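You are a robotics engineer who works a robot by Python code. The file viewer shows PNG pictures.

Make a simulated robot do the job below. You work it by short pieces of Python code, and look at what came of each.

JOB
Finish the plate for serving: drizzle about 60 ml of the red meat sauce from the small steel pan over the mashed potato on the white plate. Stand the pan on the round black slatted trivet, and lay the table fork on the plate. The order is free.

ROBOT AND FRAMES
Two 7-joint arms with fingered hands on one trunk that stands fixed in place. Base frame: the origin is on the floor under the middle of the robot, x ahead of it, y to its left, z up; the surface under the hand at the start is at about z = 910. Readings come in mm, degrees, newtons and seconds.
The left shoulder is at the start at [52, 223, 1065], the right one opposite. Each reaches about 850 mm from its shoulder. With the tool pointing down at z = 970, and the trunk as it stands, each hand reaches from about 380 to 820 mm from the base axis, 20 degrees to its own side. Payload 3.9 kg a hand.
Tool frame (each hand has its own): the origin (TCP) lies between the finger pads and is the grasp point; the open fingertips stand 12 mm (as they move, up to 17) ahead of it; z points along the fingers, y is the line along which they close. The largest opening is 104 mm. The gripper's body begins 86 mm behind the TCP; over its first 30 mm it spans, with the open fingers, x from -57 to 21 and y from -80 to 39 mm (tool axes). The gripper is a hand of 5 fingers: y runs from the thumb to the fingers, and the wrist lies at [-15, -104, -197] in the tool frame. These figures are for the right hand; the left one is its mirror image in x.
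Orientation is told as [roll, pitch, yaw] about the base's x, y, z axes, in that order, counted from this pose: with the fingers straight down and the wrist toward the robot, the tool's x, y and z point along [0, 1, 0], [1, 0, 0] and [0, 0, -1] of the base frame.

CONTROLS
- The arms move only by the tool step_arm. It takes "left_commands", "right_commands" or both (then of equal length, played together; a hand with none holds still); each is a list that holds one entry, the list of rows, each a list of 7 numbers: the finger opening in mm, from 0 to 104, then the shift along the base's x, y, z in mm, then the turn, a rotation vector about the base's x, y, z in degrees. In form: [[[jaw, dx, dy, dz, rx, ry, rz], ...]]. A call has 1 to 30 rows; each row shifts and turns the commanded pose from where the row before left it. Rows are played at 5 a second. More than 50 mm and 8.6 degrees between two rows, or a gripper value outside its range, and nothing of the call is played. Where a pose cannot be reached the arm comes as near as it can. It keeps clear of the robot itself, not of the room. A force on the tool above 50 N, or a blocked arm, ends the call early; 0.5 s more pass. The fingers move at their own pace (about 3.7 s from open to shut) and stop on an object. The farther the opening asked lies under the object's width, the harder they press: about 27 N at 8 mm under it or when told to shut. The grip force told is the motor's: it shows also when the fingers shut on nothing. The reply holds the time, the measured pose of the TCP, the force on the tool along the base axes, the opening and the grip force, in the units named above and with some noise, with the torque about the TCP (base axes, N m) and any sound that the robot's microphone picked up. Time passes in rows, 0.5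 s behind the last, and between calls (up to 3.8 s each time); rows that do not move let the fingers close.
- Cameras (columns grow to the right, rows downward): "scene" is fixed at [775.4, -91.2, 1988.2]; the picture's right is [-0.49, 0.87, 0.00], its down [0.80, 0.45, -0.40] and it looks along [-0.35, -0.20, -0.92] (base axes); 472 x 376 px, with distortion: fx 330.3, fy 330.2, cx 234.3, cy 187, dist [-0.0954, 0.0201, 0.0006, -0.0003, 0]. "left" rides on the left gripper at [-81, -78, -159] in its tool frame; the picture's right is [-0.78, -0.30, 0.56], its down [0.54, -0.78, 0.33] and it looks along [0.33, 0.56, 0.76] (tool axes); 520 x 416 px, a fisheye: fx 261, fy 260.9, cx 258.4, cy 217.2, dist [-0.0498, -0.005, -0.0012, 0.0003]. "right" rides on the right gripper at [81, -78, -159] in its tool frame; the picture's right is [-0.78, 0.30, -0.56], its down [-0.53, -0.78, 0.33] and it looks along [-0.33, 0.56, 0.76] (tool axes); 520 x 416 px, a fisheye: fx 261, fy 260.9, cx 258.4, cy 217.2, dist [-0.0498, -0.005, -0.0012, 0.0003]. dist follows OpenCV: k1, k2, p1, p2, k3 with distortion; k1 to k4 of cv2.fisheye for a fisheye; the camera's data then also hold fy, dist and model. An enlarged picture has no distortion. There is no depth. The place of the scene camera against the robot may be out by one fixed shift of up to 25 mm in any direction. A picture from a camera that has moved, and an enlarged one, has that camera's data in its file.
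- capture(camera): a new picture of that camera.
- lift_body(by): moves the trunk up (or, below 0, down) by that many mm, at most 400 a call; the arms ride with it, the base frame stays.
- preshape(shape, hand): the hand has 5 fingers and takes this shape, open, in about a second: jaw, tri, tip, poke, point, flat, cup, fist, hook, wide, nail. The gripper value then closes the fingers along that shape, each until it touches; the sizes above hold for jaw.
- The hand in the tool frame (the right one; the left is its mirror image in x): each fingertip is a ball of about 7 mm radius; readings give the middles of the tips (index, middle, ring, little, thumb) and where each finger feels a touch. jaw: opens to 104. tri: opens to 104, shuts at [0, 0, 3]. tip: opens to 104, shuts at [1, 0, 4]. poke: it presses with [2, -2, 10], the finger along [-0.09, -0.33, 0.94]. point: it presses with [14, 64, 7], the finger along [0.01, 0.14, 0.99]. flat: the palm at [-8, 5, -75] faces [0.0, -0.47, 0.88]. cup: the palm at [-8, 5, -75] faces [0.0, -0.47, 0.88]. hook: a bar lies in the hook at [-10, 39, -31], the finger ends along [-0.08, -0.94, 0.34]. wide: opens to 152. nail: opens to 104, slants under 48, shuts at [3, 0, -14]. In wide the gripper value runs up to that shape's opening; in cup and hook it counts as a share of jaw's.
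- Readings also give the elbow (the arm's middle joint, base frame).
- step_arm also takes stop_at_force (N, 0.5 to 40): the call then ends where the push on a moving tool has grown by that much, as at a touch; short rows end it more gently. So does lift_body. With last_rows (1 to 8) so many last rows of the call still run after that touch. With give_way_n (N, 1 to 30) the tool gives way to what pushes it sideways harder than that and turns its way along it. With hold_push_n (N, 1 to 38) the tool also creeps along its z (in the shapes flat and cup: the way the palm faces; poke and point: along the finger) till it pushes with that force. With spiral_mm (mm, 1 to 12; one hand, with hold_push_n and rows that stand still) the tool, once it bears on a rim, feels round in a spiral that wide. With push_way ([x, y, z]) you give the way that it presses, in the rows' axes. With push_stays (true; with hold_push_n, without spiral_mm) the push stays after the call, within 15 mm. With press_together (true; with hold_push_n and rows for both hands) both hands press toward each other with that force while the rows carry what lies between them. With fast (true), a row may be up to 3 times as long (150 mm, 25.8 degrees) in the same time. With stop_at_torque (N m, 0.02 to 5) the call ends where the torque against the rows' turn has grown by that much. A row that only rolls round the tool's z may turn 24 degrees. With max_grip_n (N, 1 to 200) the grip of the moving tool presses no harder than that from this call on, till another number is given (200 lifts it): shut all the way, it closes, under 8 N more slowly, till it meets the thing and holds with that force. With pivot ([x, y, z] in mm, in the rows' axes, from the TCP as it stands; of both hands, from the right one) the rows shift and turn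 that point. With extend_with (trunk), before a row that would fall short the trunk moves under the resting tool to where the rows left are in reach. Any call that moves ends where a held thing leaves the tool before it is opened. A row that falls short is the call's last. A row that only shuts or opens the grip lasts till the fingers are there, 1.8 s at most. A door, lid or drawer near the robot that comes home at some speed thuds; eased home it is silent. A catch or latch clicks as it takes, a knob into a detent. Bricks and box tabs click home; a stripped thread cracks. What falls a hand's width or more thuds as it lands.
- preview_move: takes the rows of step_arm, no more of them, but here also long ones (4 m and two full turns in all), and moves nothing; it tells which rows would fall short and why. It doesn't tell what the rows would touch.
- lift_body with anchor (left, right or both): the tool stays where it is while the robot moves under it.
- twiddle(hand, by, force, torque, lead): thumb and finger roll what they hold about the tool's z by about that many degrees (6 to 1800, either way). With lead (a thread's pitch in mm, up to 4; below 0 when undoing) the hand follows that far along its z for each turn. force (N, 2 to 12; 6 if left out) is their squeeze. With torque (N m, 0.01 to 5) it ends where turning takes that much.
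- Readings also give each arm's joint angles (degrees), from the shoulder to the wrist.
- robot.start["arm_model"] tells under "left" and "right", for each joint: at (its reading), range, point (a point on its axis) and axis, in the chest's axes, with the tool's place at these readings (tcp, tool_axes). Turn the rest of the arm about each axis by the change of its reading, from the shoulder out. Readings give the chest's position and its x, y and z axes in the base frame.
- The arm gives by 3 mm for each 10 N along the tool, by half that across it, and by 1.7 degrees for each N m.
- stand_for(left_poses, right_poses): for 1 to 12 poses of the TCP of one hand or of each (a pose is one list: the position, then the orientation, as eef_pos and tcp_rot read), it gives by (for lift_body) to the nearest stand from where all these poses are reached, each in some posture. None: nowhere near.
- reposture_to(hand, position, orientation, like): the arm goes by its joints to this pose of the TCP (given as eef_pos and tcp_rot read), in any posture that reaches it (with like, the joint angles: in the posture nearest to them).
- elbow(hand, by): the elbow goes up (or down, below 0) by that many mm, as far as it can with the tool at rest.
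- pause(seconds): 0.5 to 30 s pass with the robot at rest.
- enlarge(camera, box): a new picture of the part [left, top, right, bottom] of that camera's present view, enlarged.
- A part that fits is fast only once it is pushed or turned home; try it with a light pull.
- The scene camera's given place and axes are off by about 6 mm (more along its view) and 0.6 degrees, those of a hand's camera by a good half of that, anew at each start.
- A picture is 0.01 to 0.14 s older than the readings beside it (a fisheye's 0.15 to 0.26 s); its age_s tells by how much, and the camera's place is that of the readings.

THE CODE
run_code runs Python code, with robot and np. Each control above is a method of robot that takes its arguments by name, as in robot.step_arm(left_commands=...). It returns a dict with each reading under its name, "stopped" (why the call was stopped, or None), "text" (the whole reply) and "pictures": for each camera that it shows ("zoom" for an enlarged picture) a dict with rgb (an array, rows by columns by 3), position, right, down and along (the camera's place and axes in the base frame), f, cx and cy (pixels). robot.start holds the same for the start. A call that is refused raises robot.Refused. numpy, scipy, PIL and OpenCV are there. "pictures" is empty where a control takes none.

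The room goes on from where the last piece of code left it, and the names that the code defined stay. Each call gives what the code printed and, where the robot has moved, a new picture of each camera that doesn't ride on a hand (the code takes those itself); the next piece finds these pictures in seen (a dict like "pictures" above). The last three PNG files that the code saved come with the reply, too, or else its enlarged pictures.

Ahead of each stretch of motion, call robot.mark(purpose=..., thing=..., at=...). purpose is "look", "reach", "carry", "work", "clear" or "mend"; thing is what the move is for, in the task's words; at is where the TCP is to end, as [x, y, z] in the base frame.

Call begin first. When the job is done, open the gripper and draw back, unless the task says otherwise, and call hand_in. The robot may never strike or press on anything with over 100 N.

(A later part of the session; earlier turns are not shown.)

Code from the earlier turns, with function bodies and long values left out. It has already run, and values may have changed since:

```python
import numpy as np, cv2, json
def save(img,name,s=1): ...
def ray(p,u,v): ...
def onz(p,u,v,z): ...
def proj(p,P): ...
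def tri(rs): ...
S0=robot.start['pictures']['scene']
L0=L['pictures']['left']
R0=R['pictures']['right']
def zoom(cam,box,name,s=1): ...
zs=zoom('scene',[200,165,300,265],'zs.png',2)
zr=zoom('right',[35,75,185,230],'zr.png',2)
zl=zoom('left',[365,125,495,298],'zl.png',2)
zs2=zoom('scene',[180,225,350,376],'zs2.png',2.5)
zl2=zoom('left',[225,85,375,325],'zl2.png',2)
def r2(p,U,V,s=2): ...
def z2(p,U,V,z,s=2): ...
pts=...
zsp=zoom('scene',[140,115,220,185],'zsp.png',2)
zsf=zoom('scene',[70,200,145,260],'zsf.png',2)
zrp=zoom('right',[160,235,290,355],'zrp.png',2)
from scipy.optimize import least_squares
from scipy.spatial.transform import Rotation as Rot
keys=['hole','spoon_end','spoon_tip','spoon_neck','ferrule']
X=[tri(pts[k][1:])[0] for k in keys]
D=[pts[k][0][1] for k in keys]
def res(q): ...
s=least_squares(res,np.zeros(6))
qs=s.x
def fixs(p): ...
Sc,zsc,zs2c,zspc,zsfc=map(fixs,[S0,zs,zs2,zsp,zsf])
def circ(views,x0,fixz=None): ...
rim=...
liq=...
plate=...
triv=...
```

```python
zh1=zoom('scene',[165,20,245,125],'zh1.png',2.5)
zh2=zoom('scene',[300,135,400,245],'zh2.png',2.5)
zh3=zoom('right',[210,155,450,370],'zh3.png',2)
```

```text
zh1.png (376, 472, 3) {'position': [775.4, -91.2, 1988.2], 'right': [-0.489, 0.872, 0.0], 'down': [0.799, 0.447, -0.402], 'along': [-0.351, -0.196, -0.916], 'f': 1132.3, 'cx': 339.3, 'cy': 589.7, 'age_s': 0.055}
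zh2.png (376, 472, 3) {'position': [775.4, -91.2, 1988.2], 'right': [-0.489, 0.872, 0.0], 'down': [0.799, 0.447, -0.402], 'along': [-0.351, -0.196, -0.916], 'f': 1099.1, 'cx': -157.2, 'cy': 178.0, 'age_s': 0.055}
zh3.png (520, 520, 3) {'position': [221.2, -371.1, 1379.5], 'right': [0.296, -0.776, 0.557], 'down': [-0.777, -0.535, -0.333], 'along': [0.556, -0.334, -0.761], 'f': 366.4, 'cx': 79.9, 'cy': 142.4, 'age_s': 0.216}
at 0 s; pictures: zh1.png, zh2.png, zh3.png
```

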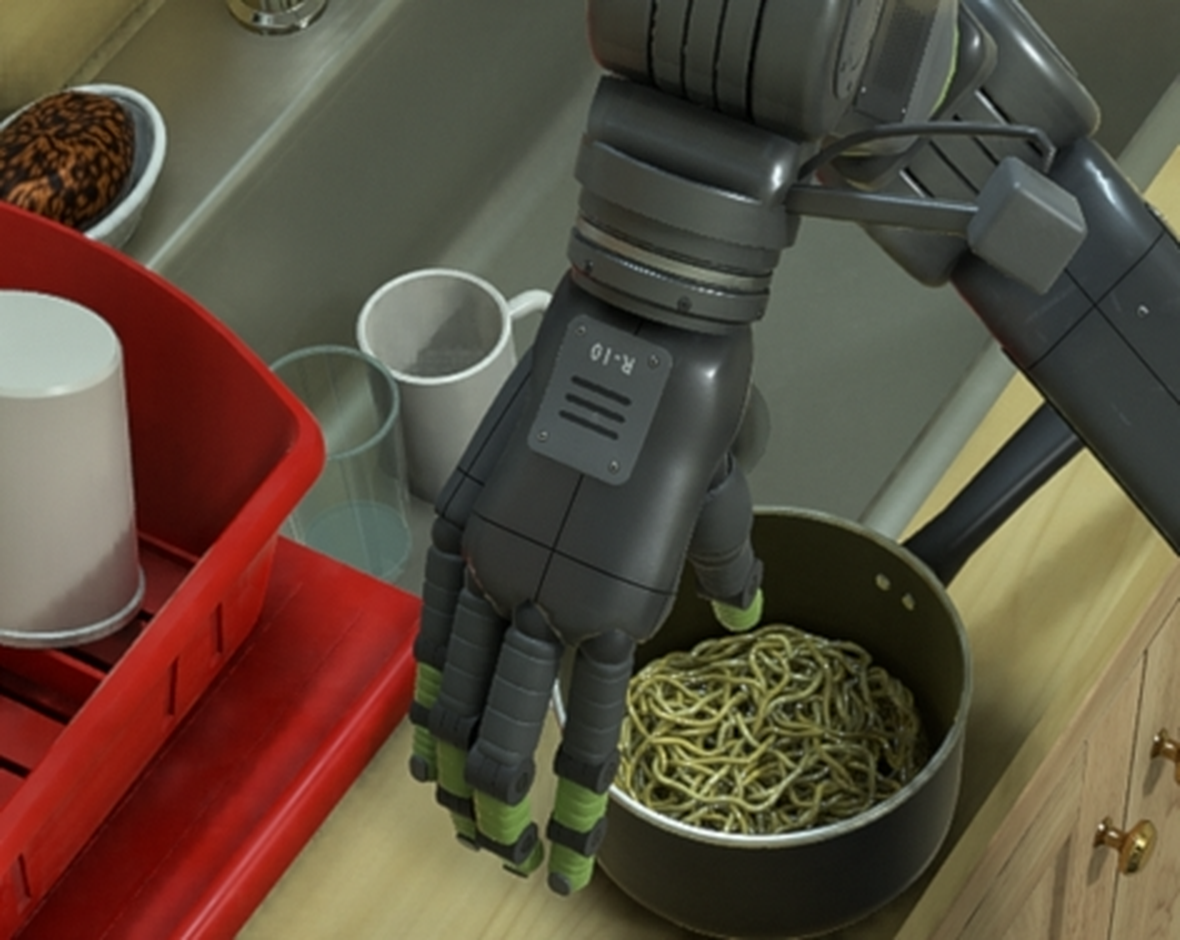

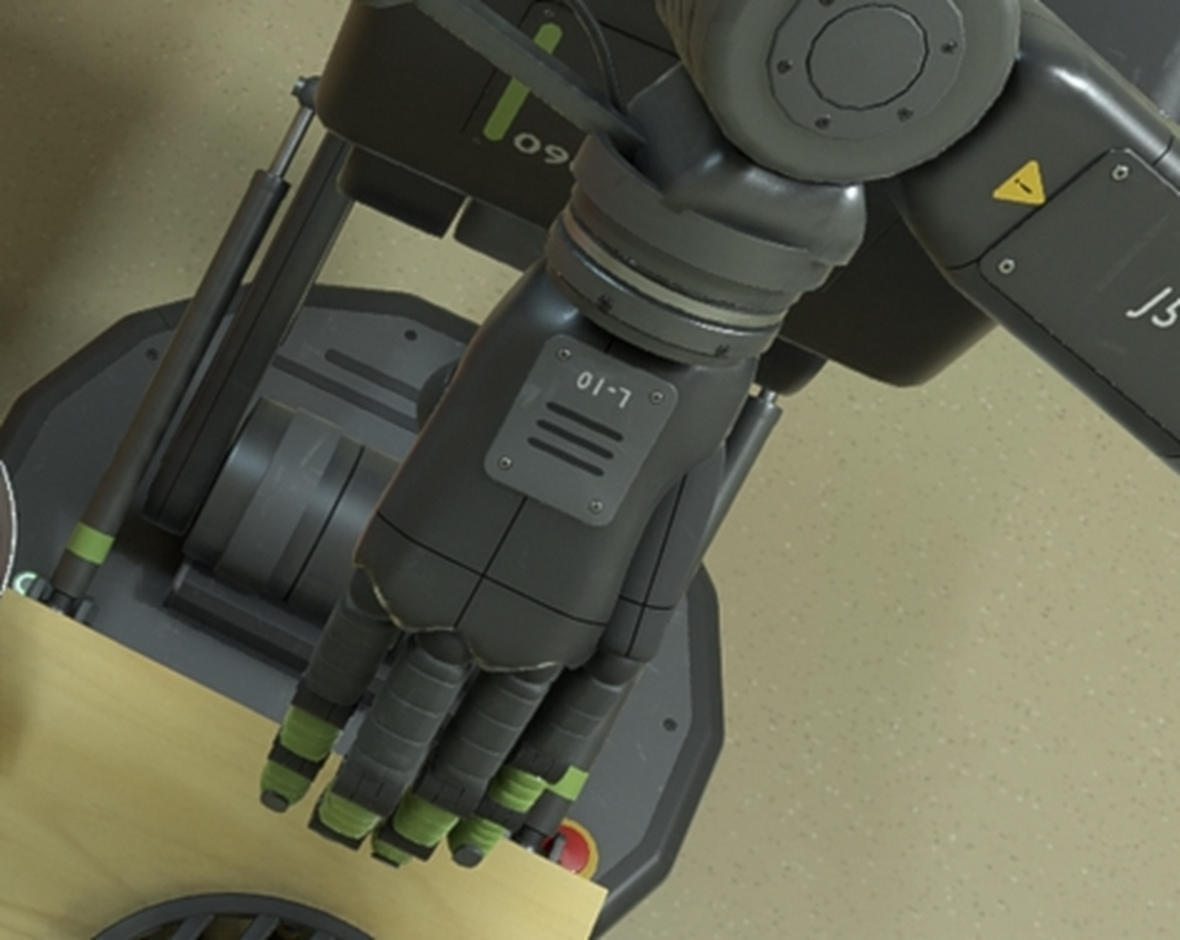

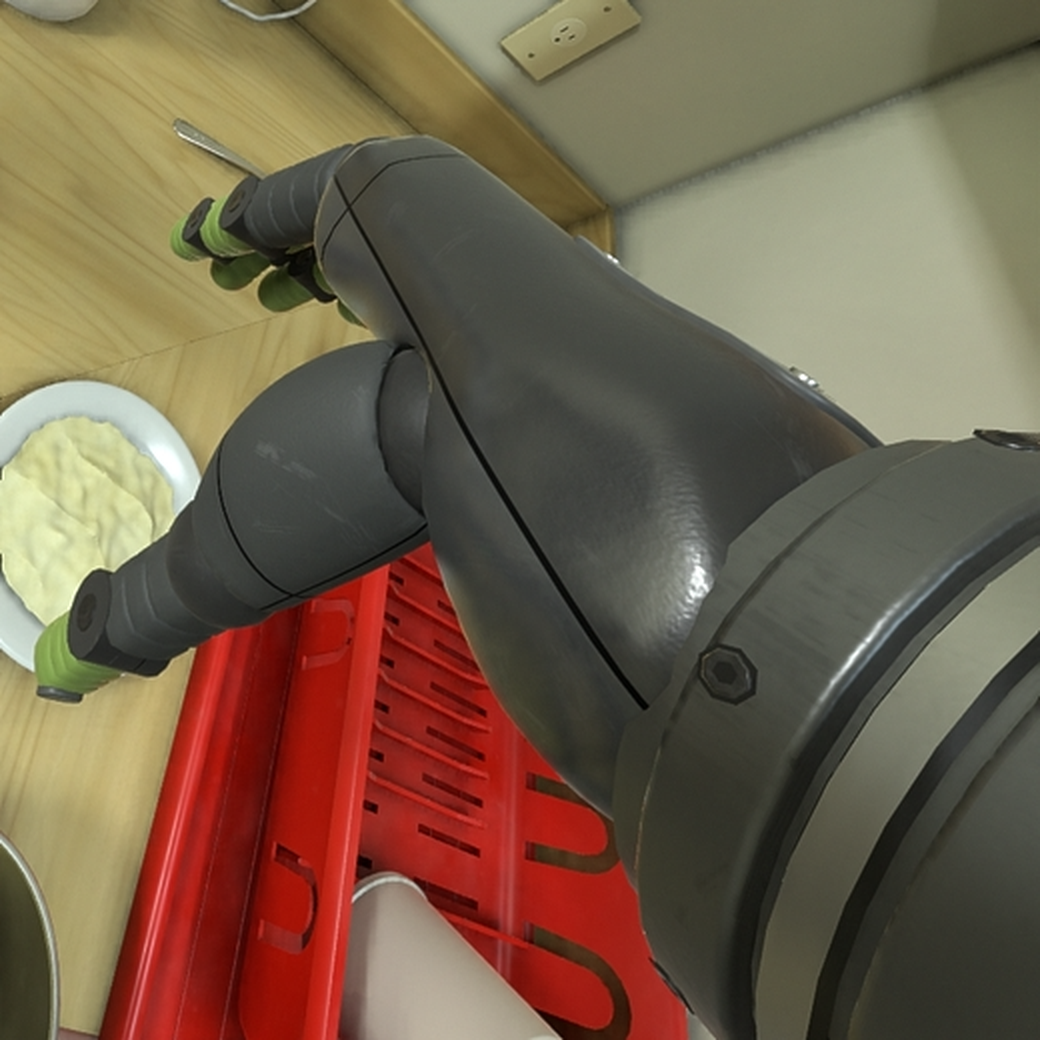

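```python
# handle silhouettes
def hmask(p,seed,thr=None):
    im=cv2.resize(p['rgb'],None,fx=2,fy=2,interpolation=cv2.INTER_CUBIC).astype(float)
    d=cv2.GaussianBlur((im[...,0]+im[...,1])/2-im[...,2],(0,0),1)
    m=(d<thr).astype(np.uint8)
    n,lab=cv2.connectedComponents(m); return (lab==lab[seed[1],seed[0]]).astype(np.float32)
from scipy.ndimage import map_coordinates
views=[(zsc,hmask(zs,(330,570),28)),(zl,hmask(zl,(180,320),28)),(zr,hmask(zr,(880,520),36))]
A=np.array([499,-233.6,973.]);B=np.array([628,-235.8,1010.]); ax=(B-A)/np.linalg.norm(B-A)
e1=np.cross([0,0,1],ax);e1/=np.linalg.norm(e1);e2=np.cross(ax,e1)
for sdist in [6,15,30,45,60,75,90,105,120]:
    C=A+ax*sdist; rows=[]
    for p,m in views:
        v=C-np.array(p['position']); n=np.cross(ax,v); n/=np.linalg.norm(n)
        t=np.arange(-25,25,.1); uv=(proj(p,C+t[:,None]*n)+.5)*2-.5
        ins=map_coordinates(m,[uv[:,1],uv[:,0]],order=1)>.5
        lo,hi=t[ins].min(),t[ins].max(); rows.append((n@e1,n@e2,(lo+hi)/2,(hi-lo)/2))
    rows=np.array(rows)
    c=np.linalg.lstsq(rows[1:,:2],rows[1:,2],rcond=None)[0]
    print(sdist,(C+c[0]*e1+c[1]*e2),'widths',rows[:,3]*2,'n.e2',(rows[:,1]*100))
zh1c=fixs(zh1)
T0=np.array(robot.start['right_eef_pos']);Rb=np.array([[0,1,0],[1,0,0],[0,0,-1.]]).T
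for n,a,b in [('pip',(604,773),(237,201)),('dip',(594,840),(196,223)),('thumbIP',(757,580),(88,607)),('thumbtip',(738,612),(58,672)),('itip',(567,875),(187,241))]:
    X_,e=tri([r2(zh1c,*a,2.5),r2(zh3,*b)]); print(n,Rb.T@(X_-T0),e)
print('coffee tab',tri([r2(Sc,500,735,3),r2(R0,524,90),r2(L0,732,24)]))
print('carafe handle',tri([r2(Sc,585,803,3),r2(R0,410,150),r2(L0,733,145)]))
for z in (1000,1030,1060): print('rack',z,z2(Sc,320,462,z,3),z2(Sc,520,210,z,3),z2(Sc,110,350,z,3))
print('tray',z2(Sc,370,512,925,3),z2(Sc,555,270,925,3))
print('pot',*circ([(Sc,3,[(680,228),(743,275),(730,320),(680,342),(630,330),(715,238)]),(R0,2,[(243,810),(280,755),(350,735),(420,760),(457,815)])],[150,-560,1000,80]))
```

```text
6 [ 504.6 -233.8  975.4] widths [25.1 22.3 22.9] n.e2 [-16.2 -24.4  29.2]
15 [ 513.4 -233.9  977.1] widths [24.  21.7 22.1] n.e2 [-16.2 -24.4  29.2]
30 [ 527.8 -234.1  981.5] widths [23.7 22.3 23. ] n.e2 [-16.2 -24.4  29.2]
45 [ 542.2 -234.4  985.4] widths [25.6 24.5 25.1] n.e2 [-16.2 -24.4  29.2]
60 [ 556.7 -234.6  989.5] widths [27.6 26.8 27.2] n.e2 [-16.2 -24.4  29.2]
75 [ 571.3 -234.8  993. ] widths [29.6 28.3 29. ] n.e2 [-16.2 -24.4  29.2]
90 [ 585.8 -235.1  996.9] widths [30.4 29.  30. ] n.e2 [-16.2 -24.4  29.2]
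105 [ 600.2 -235.5 1000.8] widths [30.  28.7 29.6] n.e2 [-16.2 -24.4  29.2]
120 [ 612.4 -233.4 1012.9] widths [29.5 28.5 38.8] n.e2 [-16.2 -24.4  29.2]
pip [ 15.7  44.7 -36.1] [0.18842160581175346, 0.18842160581169373]
dip [ 13.5  52.7 -11.3] [0.5645073273458079, 0.564507327345702]
thumbIP [ 11.9 -52.7 -22.7] [0.3572237765918854, 0.35722377659204935]
thumbtip [ -2.3 -61.5   9.1] [0.5597372497942316, 0.5597372497941956]
itip [ 6.2 59.2  4.6] [0.03829171463366105, 0.038291714633593765]
coffee tab (array([ 698. , -337.2, 1185.3]), [3.443022833887548, 0.8021399418225192, 3.5830391091936855])
carafe handle (array([ 697.2, -281.2, 1060.5]), [3.7404222639315825, 11.492952445318478, 12.872548422385352])
rack 1000 [ 518.2 -755.9 1000. ] [  98.  -764.4 1000. ] [  521.5 -1095.6  1000. ]
rack 1030 [ 526.3 -735.3 1030. ] [ 119.3 -743.5 1030. ] [  529.5 -1064.4  1030. ]
rack 1060 [ 534.5 -714.7 1060. ] [ 140.5 -722.6 1060. ] [  537.6 -1033.2  1060. ]
tray [ 522.4 -710.2  925. ] [ 111.3 -714.5  925. ]
pot [ 106.7 -530.8  998.9   88.1] [ 0.8 -1.9  1.   1.  -1.2 -0.   0.4 -0.3  0.5 -0.6  0.4]
at 0 s; pictures: none, as the robot has not moved
```

```python
AM=robot.start['arm_model']['right']
def fk(q,st=None):
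    st=st or robot.start
    Cp=np.array(st['chest position']);Ca=np.array(st['chest axes']).T
    Rr=np.eye(3);t=np.zeros(3);P=[]
    for i in range(7):
        p=np.array(AM['point'][i]);a=np.array(AM['axis'][i]);a=a/np.linalg.norm(a)
        P.append(Cp+Ca@(Rr@p+t))
        Ri=Rot.from_rotvec(a*np.radians(q[i]-AM['at'][i])).as_matrix()
        t=Rr@(p-Ri@p)+t;Rr=Rr@Ri
    return Cp+Ca@(Rr@np.array(AM['tcp'])+t),Ca@Rr@np.array(AM['tool_axes']).T,np.array(P)
lo,hi=np.array(AM['range']).T
def ik(p,Rm,q0):
    def f(q):
        a,b,_=fk(q); return np.concatenate([a-p,Rot.from_matrix(b@Rm.T).as_rotvec()*300,(q-q0)*0.02])
    r=least_squares(f,np.clip(q0,lo+1,hi-1),bounds=(lo,hi)); return r.x,np.linalg.norm(r.fun[:6])
def rv(a,deg): a=np.array(a,float); return Rot.from_rotvec(a/np.linalg.norm(a)*np.radians(deg)).as_matrix()
def R_of(rpy): return Rot.from_euler('xyz',rpy,degrees=True).as_matrix()@Rb
def rpy_of(Rm): return Rot.from_matrix(Rm@Rb.T).as_euler('xyz',degrees=True)
print(fk(np.array(AM['at']))[0],fk(np.array(AM['at']))[2])
HA=np.array([499,-233.7,973.7]);HB=np.array([600.2,-235.5,1000.8]);ax=(HB-HA)/np.linalg.norm(HB-HA)
e1=np.cross([0,0,1],ax);e1/=np.linalg.norm(e1);e2=np.cross(ax,e1)
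PC=np.array([397.5,-231.9,912.]);LIP=np.array([395.5,-316,984.])
def grasp(rho,s=62,ht=(-18,8.5,-61)):
    Rm=rv(ax,rho)@np.array([-ax,e1,-e2]).T
    return HA+ax*s-Rm@np.array(ht),Rm
q0=np.array(AM['at'])
for rho in (15,0,-15,-30):
    p,Rm=grasp(rho); q,e=ik(p,Rm,q0); P=fk(q)[2]; print('rho',rho,p,rpy_of(Rm),q,round(e,1),'el',P[3],'wr',P[5])
    for yaw in (10,0,-15,-30,-45):
        M=rv([0,0,1],yaw)@rv([1,0,0],33); pp=np.array([357,-570,1025.])+M@(p-LIP)
        q2,e=ik(pp,M@Rm,q);P=fk(q2)[2]; print('   pour',yaw,pp,q2,round(e,1),'el',P[3],'wr',P[5])
    for yaw in (-15,-30,-45,-60):
        M=rv([0,0,1],yaw); pp=np.array([511.5,12.4,932.])+M@(p-PC)
        q2,e=ik(pp,M@Rm,q);P=fk(q2)[2]; print('   triv',yaw,pp,q2,round(e,1),'el',P[3],'wr',P[5])
```

```text
[ 298.1 -449.7 1224.4] [[  51.6 -153.2 1065.6]
 [  51.6 -222.8 1065.6]
 [  28.1 -310.5 1103.2]
 [ -13.2 -512.6 1205.4]
 [  50.7 -509.  1280.8]
 [ 193.7 -464.3 1421.6]
 [ 226.8 -464.4 1377.7]]
rho 15 [ 557.4 -227.2  926. ] [-15.5 -14.5  92.9] [ 63.4  40.3 -23.2  82.4  98.  -90.9 -67.2] 0.0 el [ 270.6 -428.9  934.1] wr [ 526.9 -378.6 1087.8]
   pour 10 [ 498.1 -437.4 1024.8] [  92.4   59.7  -70.    34.7  164.  -115.   -97.9] 12.1 el [ 232.9 -496.2 1053.1] wr [ 494.6 -646.8 1078.5]
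   pour 0 [ 518.9 -463.9 1024.8] [  96.2   56.4  -74.4   21.6  164.  -115.   -99.9] 4.7 el [ 249.1 -485.  1062.9] wr [ 484.2 -675.7 1078.1]
   pour -15 [ 540.9 -509.5 1024.8] [  94.2   51.4  -14.7    8.3  105.9 -114.1  -98.1] 1.0 el [ 260.6 -475.9 1069.3] wr [ 454.8 -708.4 1078. ]
   pour -30 [ 550.3 -559.1 1024.8] [  80.9   57.3   -7.3   23.7  110.6 -100.2  -90. ] 0.0 el [ 228.2 -497.2 1030.3] wr [ 416.3 -730.1 1077.9]
   pour -45 [ 546.5 -609.5 1024.8] [ 64.6  62.3   3.1  37.9 112.4 -85.6 -82.9] 0.0 el [ 188.3 -513.4  997.7] wr [ 372.9 -740.  1077.9]
   triv -15 [667.2 -24.4 946. ] [ 78.3  13.2 -37.   65.4  73.1 -72.9 -47.7] 0.0 el [ 358.9 -286.2  969.2] wr [ 598.6 -162.8 1107.8]
   triv -30 [652.4 -63.5 946. ] [ 71.5  18.2 -33.5  81.9  59.  -73.9 -28.2] 0.0 el [ 339.4 -315.1  937.6] wr [ 550.3 -179.4 1107.8]
   triv -45 [627.9 -97.3 946. ] [ 65.   19.8 -29.   96.   43.6 -80.6 -11.5] 0.0 el [ 320.9 -325.1  908.3] wr [ 499.4 -182.9 1107.8]
   triv -60 [ 595.6 -123.7  946. ] [ 60.2  19.4 -27.  108.   29.2 -90.8   2.5] 0.0 el [ 307.4 -323.4  886.2] wr [ 449.3 -173.1 1107.8]
rho 0 [ 557.1 -243.2  926.2] [-15.   0.  89.] [-49.6 129.4  51.4  86.5 143.7 -52.8 -81. ] 0.0 el [ 244.7 -466.2 1171.2] wr [ 518.7 -347.  1120.5]
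   pour 10 [ 500.1 -450.8 1016.1] [ -66.   117.7   76.2   40.   164.  -109.4 -104.8] 16.8 el [ 216.3 -503.7 1106.3] wr [ 485.6 -639.4 1136.8]
   pour 0 [ 518.6 -477.5 1016.1] [ -66.   116.7   76.1   36.8  164.  -103.8 -102.5] 15.7 el [ 211.4 -506.7 1105. ] wr [ 470.2 -661.5 1135.5]
   pour -15 [ 537.1 -522.5 1016.1] [-66.  114.4  75.8  33.7 164.  -94.9 -99.3] 10.4 el [ 200.3 -513.1 1101.8] wr [ 443.5 -691.7 1130.5]
   pour -30 [ 543.2 -570.7 1016.1] [-66.  111.3  75.2  32.2 164.  -85.6 -96.3] 0.0 el [ 185.  -521.  1097.4] wr [ 413.5 -718.5 1122.6]
   pour -45 [ 536.7 -618.9 1016.1] [-53.1 103.6  60.7  42.6 164.  -69.7 -91.3] 0.0 el [ 138.7 -537.2 1101.6] wr [ 373.2 -728.1 1122.6]
   triv -15 [662.7 -39.9 946.2] [-66.  147.   77.1  81.9 109.8 -42.9 -34.6] 58.4 el [ 327.7 -385.  1137.5] wr [ 547.8 -176.7 1130. ]
   triv -30 [644.1 -77.2 946.2] [-66.  147.   78.7  83.8  95.1 -47.4 -11.6] 23.7 el [ 327.6 -384.9 1138. ] wr [ 539.6 -168.2 1135.9]
   triv -45 [ 616.4 -108.5  946.2] [-60.7 147.   72.9  89.7  84.7 -51.2  13.2] 0.0 el [ 320.2 -385.3 1161.3] wr [ 515.9 -154.8 1140.5]
   triv -60 [ 581.5 -131.5  946.2] [-48.9 147.   59.4 100.6  79.  -51.8  39.8] 0.0 el [ 296.4 -386.9 1210. ] wr [ 472.5 -150.2 1140.6]
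rho -15 [ 555.7 -258.7  930.3] [-15.5  14.5  85. ] [-43.2 134.9  45.9  89.5 130.6 -53.5 -66.9] 0.0 el [ 249.5 -444.8 1204.3] wr [ 513.1 -307.8 1144.3]
   pour 10 [ 501.4 -466.  1011.2] [ -55.8  119.4   61.    41.6  159.6 -104.8 -108.2] 0.0 el [ 214.1 -499.8 1133. ] wr [ 486.7 -628.8 1163.8]
   pour 0 [ 517.2 -492.7 1011.2] [ -56.4  118.9   61.2   37.5  159.4 -100.4 -104.6] 0.0 el [ 212.8 -501.2 1130.7] wr [ 474.5 -650.4 1163.8]
   pour -15 [ 531.8 -536.8 1011.2] [-55.2 116.6  60.3  35.1 158.1 -92.1 -98.6] 0.0 el [ 201.4 -508.  1128.5] wr [ 449.7 -678.1 1163.8]
   pour -30 [ 534.4 -583.2 1011.2] [-50.8 112.1  57.2  38.  154.8 -81.5 -91. ] 0.0 el [ 176.3 -520.1 1127.2] wr [ 418.6 -698.4 1163.8]
   pour -45 [ 525.  -628.6 1011.2] [-42.2 105.8  52.4  45.  147.  -70.  -80.5] 0.0 el [ 140.3 -533.7 1122.4] wr [ 383.3 -710.  1163.8]
   triv -15 [657.4 -54.5 950.3] [-66.  147.   81.3  84.2  97.8 -56.2 -25.5] 82.4 el [ 327.5 -384.7 1138.9] wr [ 535.3 -164.4 1149.5]
   triv -30 [635.1 -89.9 950.3] [-66.  147.   82.5  85.2  90.5 -62.5  -7.9] 53.4 el [ 327.4 -384.7 1139.3] wr [ 530.5 -160.2 1155.1]
   triv -45 [ 604.4 -118.4  950.3] [-66.  147.   84.   87.9  84.1 -70.8  10.2] 28.0 el [ 327.3 -384.6 1139.8] wr [ 518.2 -150.1 1160. ]
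   triv -60 [ 567.4 -138.   950.3] [-66.  147.   85.6  92.5  79.4 -80.5  28.7] 9.0 el [ 327.2 -384.6 1140.4] wr [ 497.4 -134.9 1163.2]
rho -30 [ 553.4 -272.5  938.2] [-17.2  28.9  80.5] [-38.9 142.3  41.2  91.2 120.4 -56.7 -54.6] 0.0 el [ 258.3 -412.9 1235.3] wr [ 510.4 -263.6 1157.4]
   pour 10 [ 501.8 -482.1 1010.2] [ -45.8  118.    54.6   51.4  146.9  -97.1 -104.5] 0.0 el [ 194.6 -504.6 1154.3] wr [ 478.8 -599.8 1198.9]
   pour 0 [ 514.9 -508.6 1010.2] [ -46.4  118.    54.4   47.   146.3  -93.4 -100. ] 0.0 el [ 195.6 -504.6 1152.7] wr [ 471.8 -620.5 1198.9]
   pour -15 [ 525.4 -551.5 1010.2] [-45.9 117.   53.3  42.7 144.5 -87.4 -92.6] 0.0 el [ 190.9 -507.6 1150.5] wr [ 454.8 -648.5 1198.9]
   pour -30 [ 524.4 -595.7 1010.2] [-43.  114.5  50.6  42.1 140.9 -80.4 -83.5] 0.0 el [ 176.5 -514.7 1148.9] wr [ 431.2 -671.2 1198.9]
   pour -45 [ 512.1 -638.2 1010.2] [-36.6 110.5  46.   45.3 134.3 -73.  -71.9] 0.0 el [ 151.9 -524.7 1146.2] wr [ 402.5 -686.9 1199. ]
   triv -15 [651.6 -67.2 958.2] [-66.  147.   84.3  86.7  90.4 -69.  -20.9] 112.5 el [ 327.3 -384.6 1139.9] wr [ 522.8 -154.2 1162.9]
   triv -30 [ 626.2 -100.7  958.2] [-66.  147.   85.1  86.4  87.9 -75.9  -6.1] 87.9 el [ 327.2 -384.6 1140.2] wr [ 522.7 -154.6 1167.7]
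   triv -45 [ 593.  -126.6  958.2] [-66.  147.   86.   87.3  86.3 -83.4   9.3] 64.2 el [ 327.1 -384.6 1140.5] wr [ 518.  -151.3 1171.9]
   triv -60 [ 554.3 -142.9  958.2] [-66.  147.   87.   89.5  86.1 -91.2  25.8] 43.2 el [ 327.  -384.6 1140.9] wr [ 507.9 -143.7 1174.8]
at 0 s; pictures: none, as the robot has not moved
```

```python
def ike(p,Rm,q0,ez,st=None):
    def f(q):
        a,b,P=fk(q,st); return np.concatenate([a-p,Rot.from_matrix(b@Rm.T).as_rotvec()*300,(q-q0)*0.002,[(P[3][2]-ez)*0.05]])
    r=least_squares(f,np.clip(q0,lo+1,hi-1),bounds=(lo,hi)); return r.x,np.linalg.norm(r.fun[:6])
qn=np.array([95,48,-65,85,130,-65,-70.])
for rho in (0,-10,-20):
  for ez in (1090,):
    p,Rm=grasp(rho); q,e=ike(p,Rm,qn,ez); P=fk(q)[2]; print('rho',rho,p,rpy_of(Rm),q,round(e,1),'el',P[3],'wr',P[5])
    for yaw in (-20,-30,-40):
        M=rv([0,0,1],yaw)@rv([1,0,0],33); pp=np.array([357,-570,1025.])+M@(p-LIP)
        q2,e=ike(pp,M@Rm,q,ez);P=fk(q2)[2]; print('   pour',yaw,pp,q2,round(e,1),'el',P[3],'wr',P[5])
    for yaw in (-15,-30,-45):
        M=rv([0,0,1],yaw); pp=np.array([511.5,12.4,932.])+M@(p-PC)
        q2,e=ike(pp,M@Rm,q,ez);P=fk(q2)[2]; print('   triv',yaw,pp,q2,round(e,1),'el',P[3],'wr',P[5])
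p,Rm=grasp(-10); pa=p+np.array([-25,30,110])
d=pa-np.array(robot.start['right_eef_pos']); r=np.degrees(Rot.from_matrix(Rm@R_of(robot.start['right_tcp_rot']).T).as_rotvec())
o=robot.preview_move(right_commands=[[[104,*map(float,d/14),*map(float,r/14)]]*14]); print({k:v for k,v in o.items() if k!='pictures'})
```

```text
rho 0 [ 557.1 -243.2  926.2] [-15.   0.  89.] [105.6  56.  -90.5  86.5 120.  -65.5 -67.9] 0.0 el [ 249.8 -483.3 1090. ] wr [ 518.8 -347.  1120.5]
   pour -20 [ 540.5 -538.3 1016.1] [107.3  64.  -91.2  27.  157.5 -95.8 -97.8] 0.0 el [ 211.2 -508.6 1089.9] wr [ 438.5 -706.5 1122.6]
   pour -30 [ 543.2 -570.7 1016.1] [109.4  68.9 -94.4  32.2 157.8 -86.2 -94.6] 0.0 el [ 185.6 -521.5 1089.9] wr [ 413.5 -718.5 1122.6]
   pour -40 [ 540.3 -603.  1016.1] [113.4  74.5 -99.2  38.9 157.3 -75.9 -90.8] 0.0 el [ 155.4 -533.3 1089.9] wr [ 386.9 -726.1 1122.6]
   triv -15 [662.7 -39.9 946.2] [102.5  20.  -82.4  62.3  98.3 -61.2 -38.2] 0.0 el [ 365.2 -316.6 1090. ] wr [ 598.9 -130.2 1140.5]
   triv -30 [644.1 -77.2 946.2] [102.7  28.2 -83.1  77.   85.  -60.5 -13.7] 0.0 el [ 348.7 -360.3 1090. ] wr [ 559.  -147.9 1140.5]
   triv -45 [ 616.4 -108.5  946.2] [103.   34.2 -83.2  89.7  72.6 -65.6   9.9] 0.0 el [ 332.6 -390.8 1090. ] wr [ 515.9 -154.7 1140.5]
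rho -10 [ 556.3 -253.7  928.5] [-15.2   9.7  86.4] [104.9  54.1 -86.4  88.7 107.7 -71.6 -58.9] 0.0 el [ 258.5 -476.5 1090. ] wr [ 514.7 -321.6 1137.4]
   pour -20 [ 536.3 -547.5 1012.4] [106.2  65.5 -78.8  33.  138.1 -94.2 -91.7] 0.0 el [ 203.2 -512.9 1090. ] wr [ 438.8 -693.7 1150.6]
   pour -30 [ 537.5 -579.  1012.4] [107.9  69.5 -82.4  36.3 138.3 -86.1 -87.3] 0.0 el [ 182.3 -522.9 1090. ] wr [ 416.1 -706.  1150.6]
   pour -40 [ 533.2 -610.2 1012.4] [111.1  74.3 -87.6  41.4 137.9 -77.3 -82. ] 0.0 el [ 156.4 -532.9 1090. ] wr [ 391.6 -714.2 1150.6]
   triv -15 [659.3 -49.7 948.5] [102.1  15.3 -77.6  58.3  88.1 -72.6 -34.8] 0.0 el [ 371.9 -290.5 1090. ] wr [ 601.5 -104.6 1157.5]
   triv -30 [638.1 -85.9 948.5] [102.3  23.1 -79.1  71.8  80.6 -73.6 -13.3] 0.0 el [ 359.7 -333.3 1090. ] wr [ 568.2 -123.9 1157.5]
   triv -45 [ 608.4 -115.3  948.5] [102.5  29.  -79.5  83.7  73.5 -78.4   7.5] 0.0 el [ 346.6 -364.7 1090. ] wr [ 531.  -133.9 1157.5]
rho -20 [ 555.1 -263.6  932.5] [-15.9  19.3  83.6] [104.3  51.4 -83.3  90.2  97.3 -79.  -51.8] 0.0 el [ 270.2 -466.4 1090. ] wr [ 511.9 -293.5 1149.9]
   pour -20 [ 531.6 -556.9 1010.4] [105.2  65.7 -70.1  37.9 121.9 -94.7 -86.2] 0.0 el [ 201.5 -513.8 1090. ] wr [ 441.9 -677.  1176.4]
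   pour -30 [ 531.2 -587.4 1010.4] [106.3  68.9 -72.4  39.6 120.9 -88.2 -81. ] 0.0 el [ 185.3 -521.6 1090. ] wr [ 422.  -690.1 1176.4]
   pour -40 [ 525.5 -617.4 1010.4] [108.4  72.8 -76.6  43.  120.  -81.2 -74.7] 0.0 el [ 164.1 -530.2 1090. ] wr [ 400.2 -699.5 1176.4]
   triv -15 [655.5 -59.  952.5] [101.8   9.5 -73.   52.5  78.4 -83.6 -34.2] 0.0 el [ 377.  -258.4 1090. ] wr [ 606.   -76.7 1169.9]
   triv -30 [632.1 -93.8 952.5] [102.   17.2 -75.4  65.2  75.6 -85.7 -14.4] 0.0 el [ 369.4 -301.2 1090. ] wr [ 579.8  -98.1 1169.9]
   triv -45 [ 600.5 -121.4  952.5] [102.2  23.3 -76.5  76.4  72.8 -90.3   4.9] 0.0 el [ 359.3 -334.6 1090. ] wr [ 548.9 -112.  1169.9]
{'stopped': None, 'text': 'every row is in reach\nright fingertips at the last pose, as now bent (base frame): [[529.0, -166.0, 1026.0], [545.0, -166.0, 1029.0], [561.0, -165.0, 1037.0], [570.0, -164.0, 1060.0], [527.0, -281.0, 1048.0]]', 'every row is in reach': '', 'right fingertips at the last pose, as now bent (base frame)': [[529.0, -166.0, 1026.0], [545.0, -166.0, 1029.0], [561.0, -165.0, 1037.0], [570.0, -164.0, 1060.0], [527.0, -281.0, 1048.0]]}
at 0 s; pictures: scene
```

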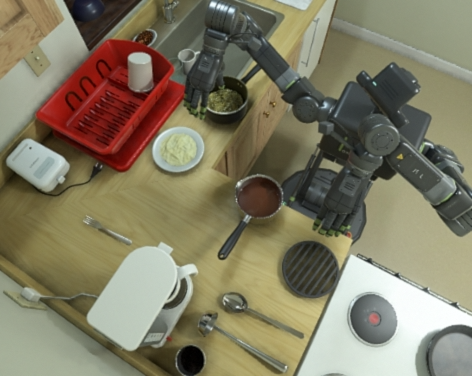

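```python
p,Rm=grasp(-5); pa=p-Rm[:,2]*115+Rm[:,1]*10
qa,e=ike(pa,Rm,qn,1130);print(pa,qa,e,fk(qa)[2][3])
for t in np.linspace(0,1,11):
    a,b,P=fk(q0+(qa-q0)*t); print(round(t,1),a,rpy_of(b),'el',P[3],'wr',P[5],'cam',a+b@np.array([81,-78,-159]))
zf=zoom('right',[250,145,305,190],'zf.png',2)
zrk=zoom('right',[230,285,400,415],'zrk.png',2)
```

```text
[ 527.7 -228.  1036.9] [115.5  53.2 -83.1  88.9 116.4 -79.3 -53.6] 2.9867457039443892e-05 [ 253.8 -473.2 1130. ]
0.0 [ 298.1 -449.7 1224.4] [-0.1  0.  -0. ] el [ -13.2 -512.6 1205.4] wr [ 193.7 -464.3 1421.6] cam [ 220.1 -368.4 1383.2]
0.1 [ 309.4 -471.9 1190. ] [ 4.  -1.   5.3] el [  -7.3 -528.9 1168.2] wr [ 204.9 -510.6 1383.9] cam [ 222.6 -410.  1353. ]
0.2 [ 328.7 -480.6 1154.5] [ 7.2 -2.5 11.8] el [   7.7 -540.8 1133.8] wr [ 226.5 -542.4 1343.5] cam [ 232.9 -438.8 1318.8]
0.3 [ 354.8 -475.4 1121.3] [ 9.  -4.5 19.5] el [  30.7 -548.  1104.3] wr [ 257.7 -558.3 1304.9] cam [ 250.5 -453.8 1284.3]
0.4 [ 385.2 -457.4 1092.9] [ 9.2 -6.6 28.2] el [  60.3 -550.5 1081.7] wr [ 296.2 -557.8 1271.9] cam [ 273.9 -455.3 1252.7]
0.5 [ 417.1 -428.5 1070.9] [ 7.8 -8.4 37.7] el [  94.4 -548.2 1067.4] wr [ 338.5 -541.8 1247. ] cam [ 300.7 -444.2 1226.2]
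0.6 [ 447.6 -391.1 1055.4] [ 4.7 -9.3 47.9] el [ 130.8 -541.3 1062.2] wr [ 380.6 -511.9 1231.4] cam [ 328.  -422.7 1205.9]
0.7 [ 474.5 -348.8 1045.7] [ 0.4 -8.7 58.5] el [ 167.2 -530.  1066.5] wr [ 418.8 -470.7 1224.7] cam [ 353.4 -393.3 1191.6]
0.8 [ 496.6 -305.  1040.2] [-4.8 -6.3 69. ] el [ 201.2 -514.6 1079.9] wr [ 450.2 -421.6 1225.4] cam [ 375.1 -359.1 1182.5]
0.9 [ 514.  -263.6 1037.6] [-10.1  -1.8  78.8] el [ 230.7 -495.5 1101.5] wr [ 473.2 -368.1 1231.1] cam [ 392.5 -323.5 1177.5]
1.0 [ 527.7 -228.  1036.9] [-15.    4.8  87.7] el [ 253.8 -473.2 1130. ] wr [ 487.5 -314.2 1239.3] cam [ 405.6 -289.7 1175.5]
zf.png (520, 520, 3) {'position': [221.2, -371.1, 1379.5], 'right': [0.296, -0.776, 0.557], 'down': [-0.777, -0.535, -0.333], 'along': [0.556, -0.334, -0.761], 'f': 1939.8, 'cx': 111.5, 'cy': 641.3, 'age_s': 0.216}
zrk.png (520, 520, 3) {'position': [221.2, -371.1, 1379.5], 'right': [0.296, -0.776, 0.557], 'down': [-0.777, -0.535, -0.333], 'along': [0.556, -0.334, -0.761], 'f': 508.9, 'cx': 73.0, 'cy': -120.5, 'age_s': 0.216}
at 0 s; pictures: zf.png, zrk.png
```

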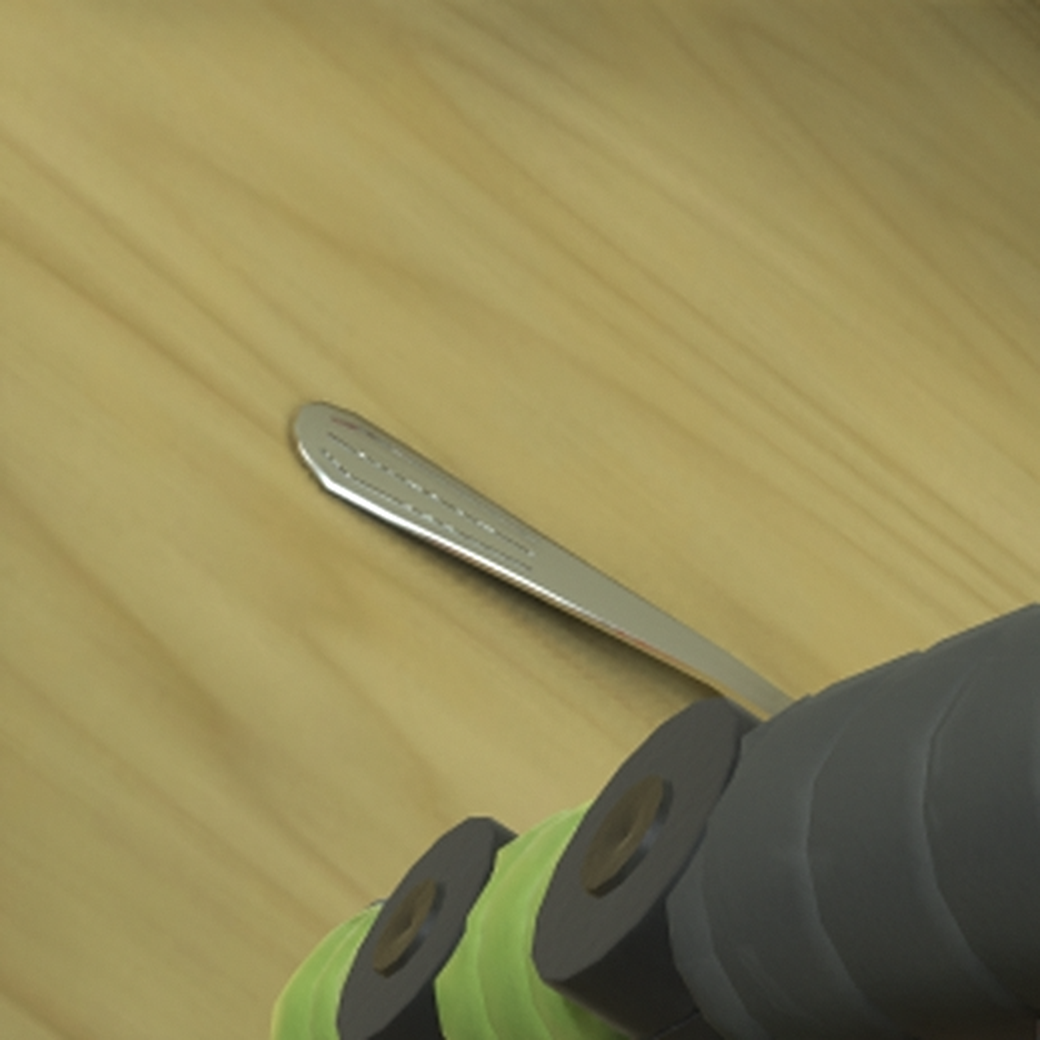

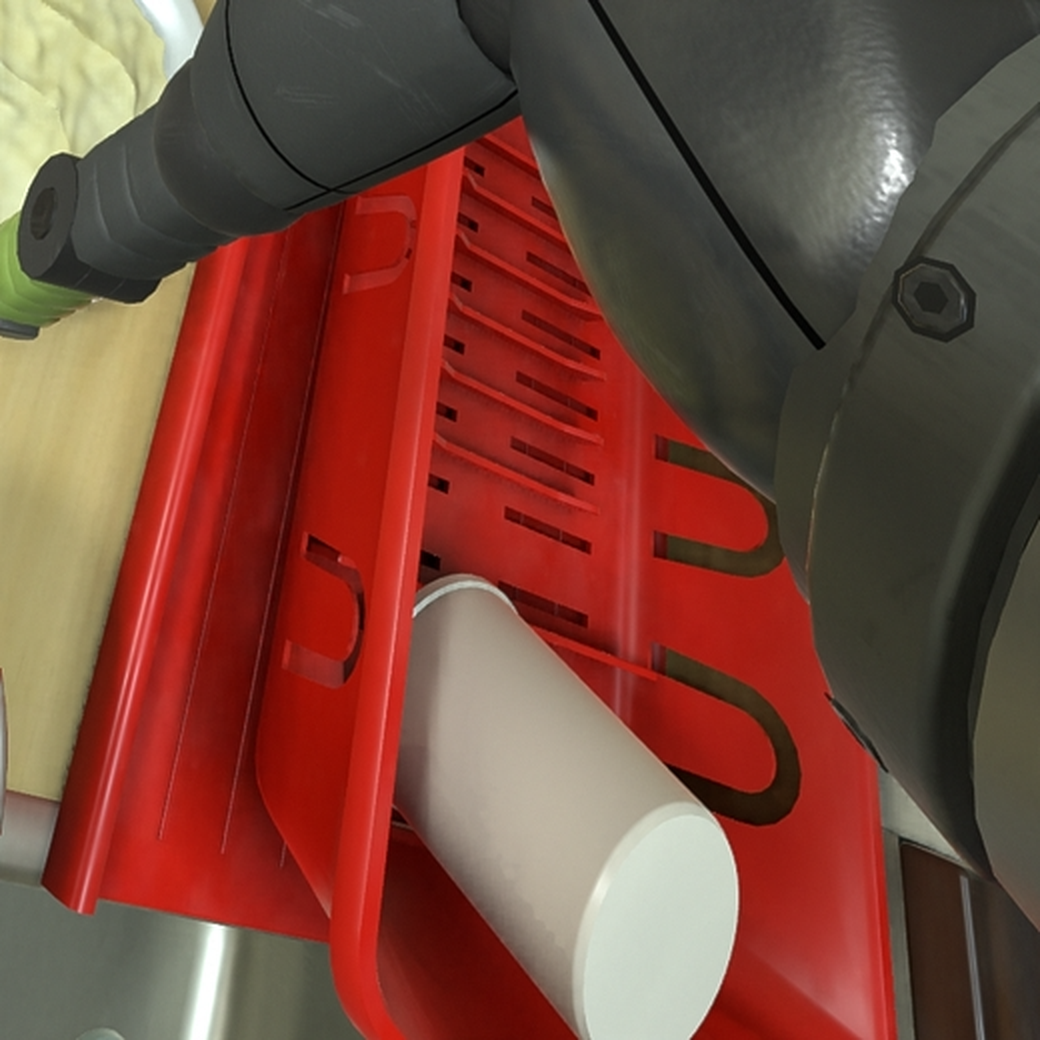

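```python
for z in (1000,1020,1040,1060): print('rack',z,z2(zrk,405,450,z),z2(Sc,440,320,z,3))
print('cup',tri([r2(zrk,660,935),r2(Sc,419,175,3)]))
for pose in ([726,-600,928,0,0,0],[726,-600,928,0,-15,0],[726,-600,928,-15,-10,0],[726,-570,928,0,0,0],[726,-600,928,0,0,-20],[726,-615,928,0,0,0],[726,-600,928,-15,0,0]):
    try: print(pose,robot.stand_for(right_poses=[pose])['text'])
    except Exception as e: print(e)
ze=zoom('scene',[390,130,472,245],'ze.png',2)
ze2=zoom('scene',[195,0,345,135],'ze2.png',2.5)
st=robot.start
print(proj(fixs(ze),st['left_elbow'])*2,proj(fixs(ze2),st['right_elbow'])*2.5,proj(fixs(ze2),fk(q0)[2])*2.5)
```

```text
rack 1000 [ 268.  -772.4 1000. ] [ 290.6 -751.2 1000. ]
rack 1020 [ 265.5 -751.3 1020. ] [ 300.8 -737.6 1020. ]
rack 1040 [ 263.1 -730.1 1040. ] [ 310.9 -723.9 1040. ]
rack 1060 [ 260.6 -709.  1060. ] [ 321.1 -710.3 1060. ]
cup (array([ 150.1, -869.5, 1058.6]), [0.11174583527766292, 0.11174583527771241])
[726, -600, 928, 0, 0, 0] by: None
[726, -600, 928, 0, -15, 0] by: None
[726, -600, 928, -15, -10, 0] by: None
[726, -570, 928, 0, 0, 0] by: None
[726, -600, 928, 0, 0, -20] by: None
[726, -615, 928, 0, 0, 0] by: None
[726, -600, 928, -15, 0, 0] by: None
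ze.png (376, 472, 3) {'position': [775.4, -91.2, 1988.2], 'right': [-0.489, 0.872, 0.0], 'down': [0.799, 0.447, -0.402], 'along': [-0.351, -0.196, -0.916], 'f': 1025.4, 'cx': -330.7, 'cy': 186.9, 'age_s': 0.055}
ze2.png (376, 472, 3) {'position': [775.4, -91.2, 1988.2], 'right': [-0.489, 0.872, 0.0], 'down': [0.799, 0.447, -0.402], 'along': [-0.351, -0.196, -0.916], 'f': 868.9, 'cx': 137.4, 'cy': 513.6, 'age_s': 0.055}
[[847.6 528.6]] [[412. 223.]] [[980.4 793.3]
 [852.1 738.6]
 [725.7 589.2]
 [415.4 226. ]
 [356.4 175. ]
 [266.6 122.7]
 [226.8 283.7]]
at 0 s; pictures: scene, ze.png, ze2.png
```

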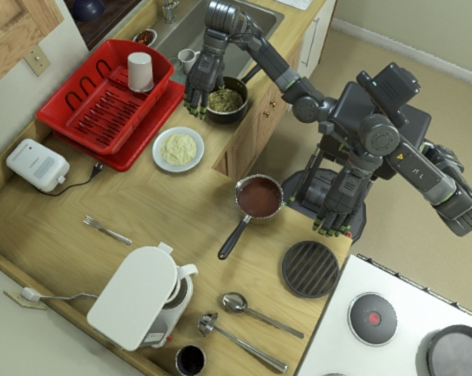

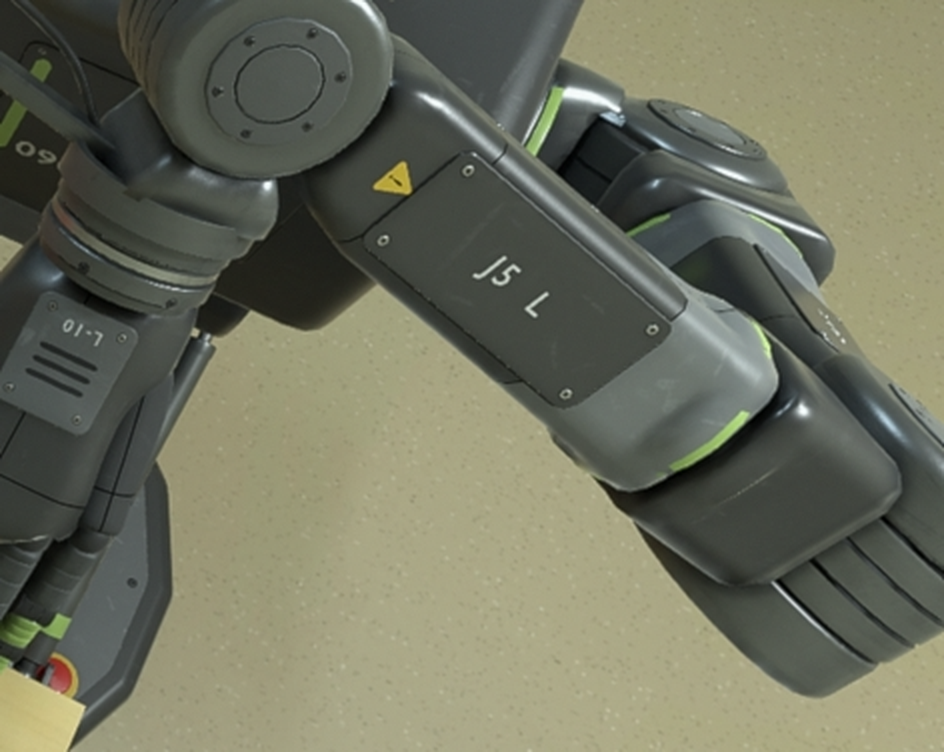

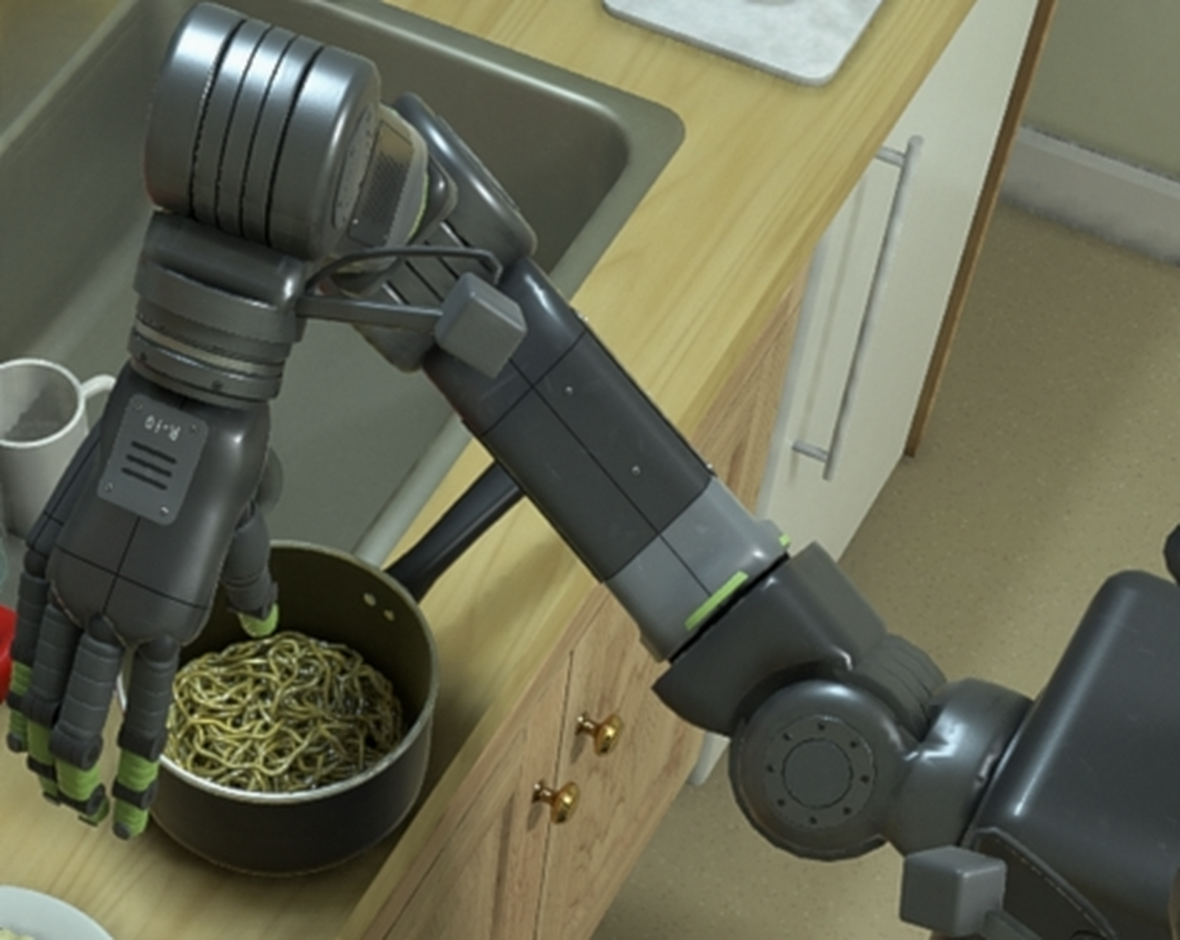

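```python
import time
t0=time.time()
for x in (630,650,670,690,710):
    print(x,robot.stand_for(right_poses=[[x,-600,928,0,0,0]])['text'])
sh=np.array([51.6,-222.8,1065.6])
for pose in ([726,-600,928,0,-20,0],[726,-600,928,0,-25,0],[726,-600,928,0,-30,0],[726,-600,928,-15,-15,0],[726,-600,928,-25,-10,0],[726,-600,928,-30,-5,0],[726,-600,928,-40,0,0],[726,-600,928,0,-15,-25],[726,-545,928,0,0,0],[726,-545,928,0,-10,0],[726,-545,928,0,-15,0],[726,-580,928,-20,-10,0]):
    w=np.array(pose[:3])+R_of(pose[3:])@np.array([-15,-104,-197])
    print(pose,robot.stand_for(right_poses=[pose])['text'],round(np.linalg.norm(w-sh),1))
print(time.time()-t0)
```

```text
630 by: None
650 by: None
670 by: None
690 by: None
710 by: None
[726, -600, 928, 0, -20, 0] by: None 642.9
[726, -600, 928, 0, -25, 0] by: None 633.0
[726, -600, 928, 0, -30, 0] by: -100.0 624.7
[726, -600, 928, -15, -15, 0] by: None 625.2
[726, -600, 928, -25, -10, 0] by: -100.0 621.9
[726, -600, 928, -30, -5, 0] by: None 628.0
[726, -600, 928, -40, 0, 0] by: None 628.1
[726, -600, 928, 0, -15, -25] by: -100.0 623.9
[726, -545, 928, 0, 0, 0] by: None 665.3
[726, -545, 928, 0, -10, 0] by: None 635.9
[726, -545, 928, 0, -15, 0] by: -100.0 622.8
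[726, -580, 928, -20, -10, 0] by: -100.0 619.5
1.9494917392730713
at 0 s; pictures: scene
```

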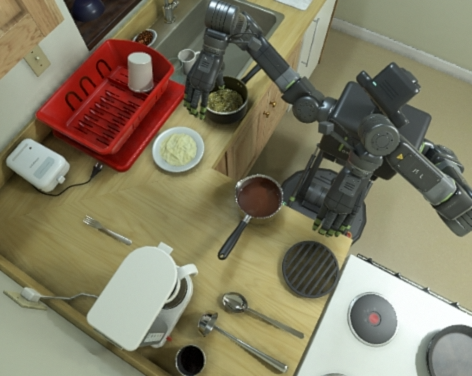

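```python
for x in range(560,640,8):
    pose=[x,-600,928,0,0,0];w=np.array(pose[:3])+R_of(pose[3:])@np.array([-15,-104,-197])
    print(x,robot.stand_for(right_poses=[pose])['text'],round(np.linalg.norm(w-sh),1))
for wz in (900,1000,1060,1125,1200,1300):
    out=[]
    for wx in range(620,740,10):
        rp=[0,-45,0]; pp=np.array([wx,-223,wz])-R_of(rp)@np.array([-15,-104,-197])
        out.append((wx,robot.stand_for(right_poses=[[*map(float,pp),*rp]])['by']))
    print(wz,out)
def prev(p,Rm,n=20,st=None,jaw=104):
    st=st or robot.start
    d=np.array(p)-np.array(st['right_eef_pos']); r=np.degrees(Rot.from_matrix(Rm@R_of(st['right_tcp_rot']).T).as_rotvec())
    return robot.preview_move(right_commands=[[[jaw,*map(float,d/n),*map(float,r/n)]]*n])['text']
for pose in ([726,-600,928,0,0,0],[726,-600,928,-15,-15,0],[726,-580,928,-20,-10,0],[726,-545,928,-10,-10,0]):
    print(pose,prev(pose[:3],R_of(pose[3:])))
```

```text
560 by: -100.0 566.5
568 by: -100.0 572.2
576 by: -100.0 578.0
584 by: -100.0 583.8
592 by: -100.0 589.7
600 by: -100.0 595.7
608 by: -100.0 601.7
616 by: -100.0 607.7
624 by: None 613.8
632 by: None 619.9
900 [(620, -100.0), (630, -100.0), (640, -100.0), (650, -100.0), (660, -100.0), (670, -100.0), (680, -100.0), (690, -100.0), (700, None), (710, None), (720, None), (730, None)]
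1000 [(620, -100.0), (630, -100.0), (640, -100.0), (650, -100.0), (660, -100.0), (670, -100.0), (680, -100.0), (690, -100.0), (700, None), (710, None), (720, None), (730, None)]
1060 [(620, -100.0), (630, -100.0), (640, -100.0), (650, -100.0), (660, -100.0), (670, -100.0), (680, -100.0), (690, None), (700, None), (710, None), (720, None), (730, None)]
1125 [(620, -100.0), (630, -100.0), (640, -100.0), (650, -100.0), (660, -100.0), (670, -100.0), (680, None), (690, None), (700, None), (710, None), (720, None), (730, None)]
1200 [(620, 0.0), (630, -100.0), (640, -100.0), (650, None), (660, None), (670, None), (680, None), (690, None), (700, None), (710, None), (720, None), (730, None)]
1300 [(620, None), (630, None), (640, None), (650, None), (660, None), (670, None), (680, None), (690, None), (700, None), (710, None), (720, None), (730, None)]
[726, -600, 928, 0, 0, 0] right hand would fall short: row 18, 19, 20 (row 18: joint 1 at its end (1 is at the shoulder); short by 29.0 mm and 0.0 degrees; no clear posture reaches the last pose from here; with extend_with the robot looks for a place from which the rows are in reach)
right fingertips at the last pose, as now bent (base frame): [[783.0, -593.0, 927.0], [784.0, -610.0, 926.0], [784.0, -627.0, 930.0], [782.0, -642.0, 949.0], [666.0, -599.0, 927.0]]
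[726, -600, 928, -15, -15, 0] every row is in reach
right fingertips at the last pose, as now bent (base frame): [[782.0, -594.0, 940.0], [782.0, -611.0, 944.0], [780.0, -626.0, 952.0], [772.0, -636.0, 973.0], [669.0, -600.0, 912.0]]
[726, -580, 928, -20, -10, 0] every row is in reach
right fingertips at the last pose, as now bent (base frame): [[783.0, -575.0, 935.0], [783.0, -591.0, 940.0], [781.0, -606.0, 949.0], [775.0, -613.0, 971.0], [667.0, -580.0, 917.0]]
[726, -545, 928, -10, -10, 0] every row is in reach
right fingertips at the last pose, as now bent (base frame): [[783.0, -540.0, 935.0], [784.0, -557.0, 938.0], [782.0, -573.0, 944.0], [777.0, -584.0, 965.0], [667.0, -546.0, 917.0]]
at 0 s; pictures: scene
```

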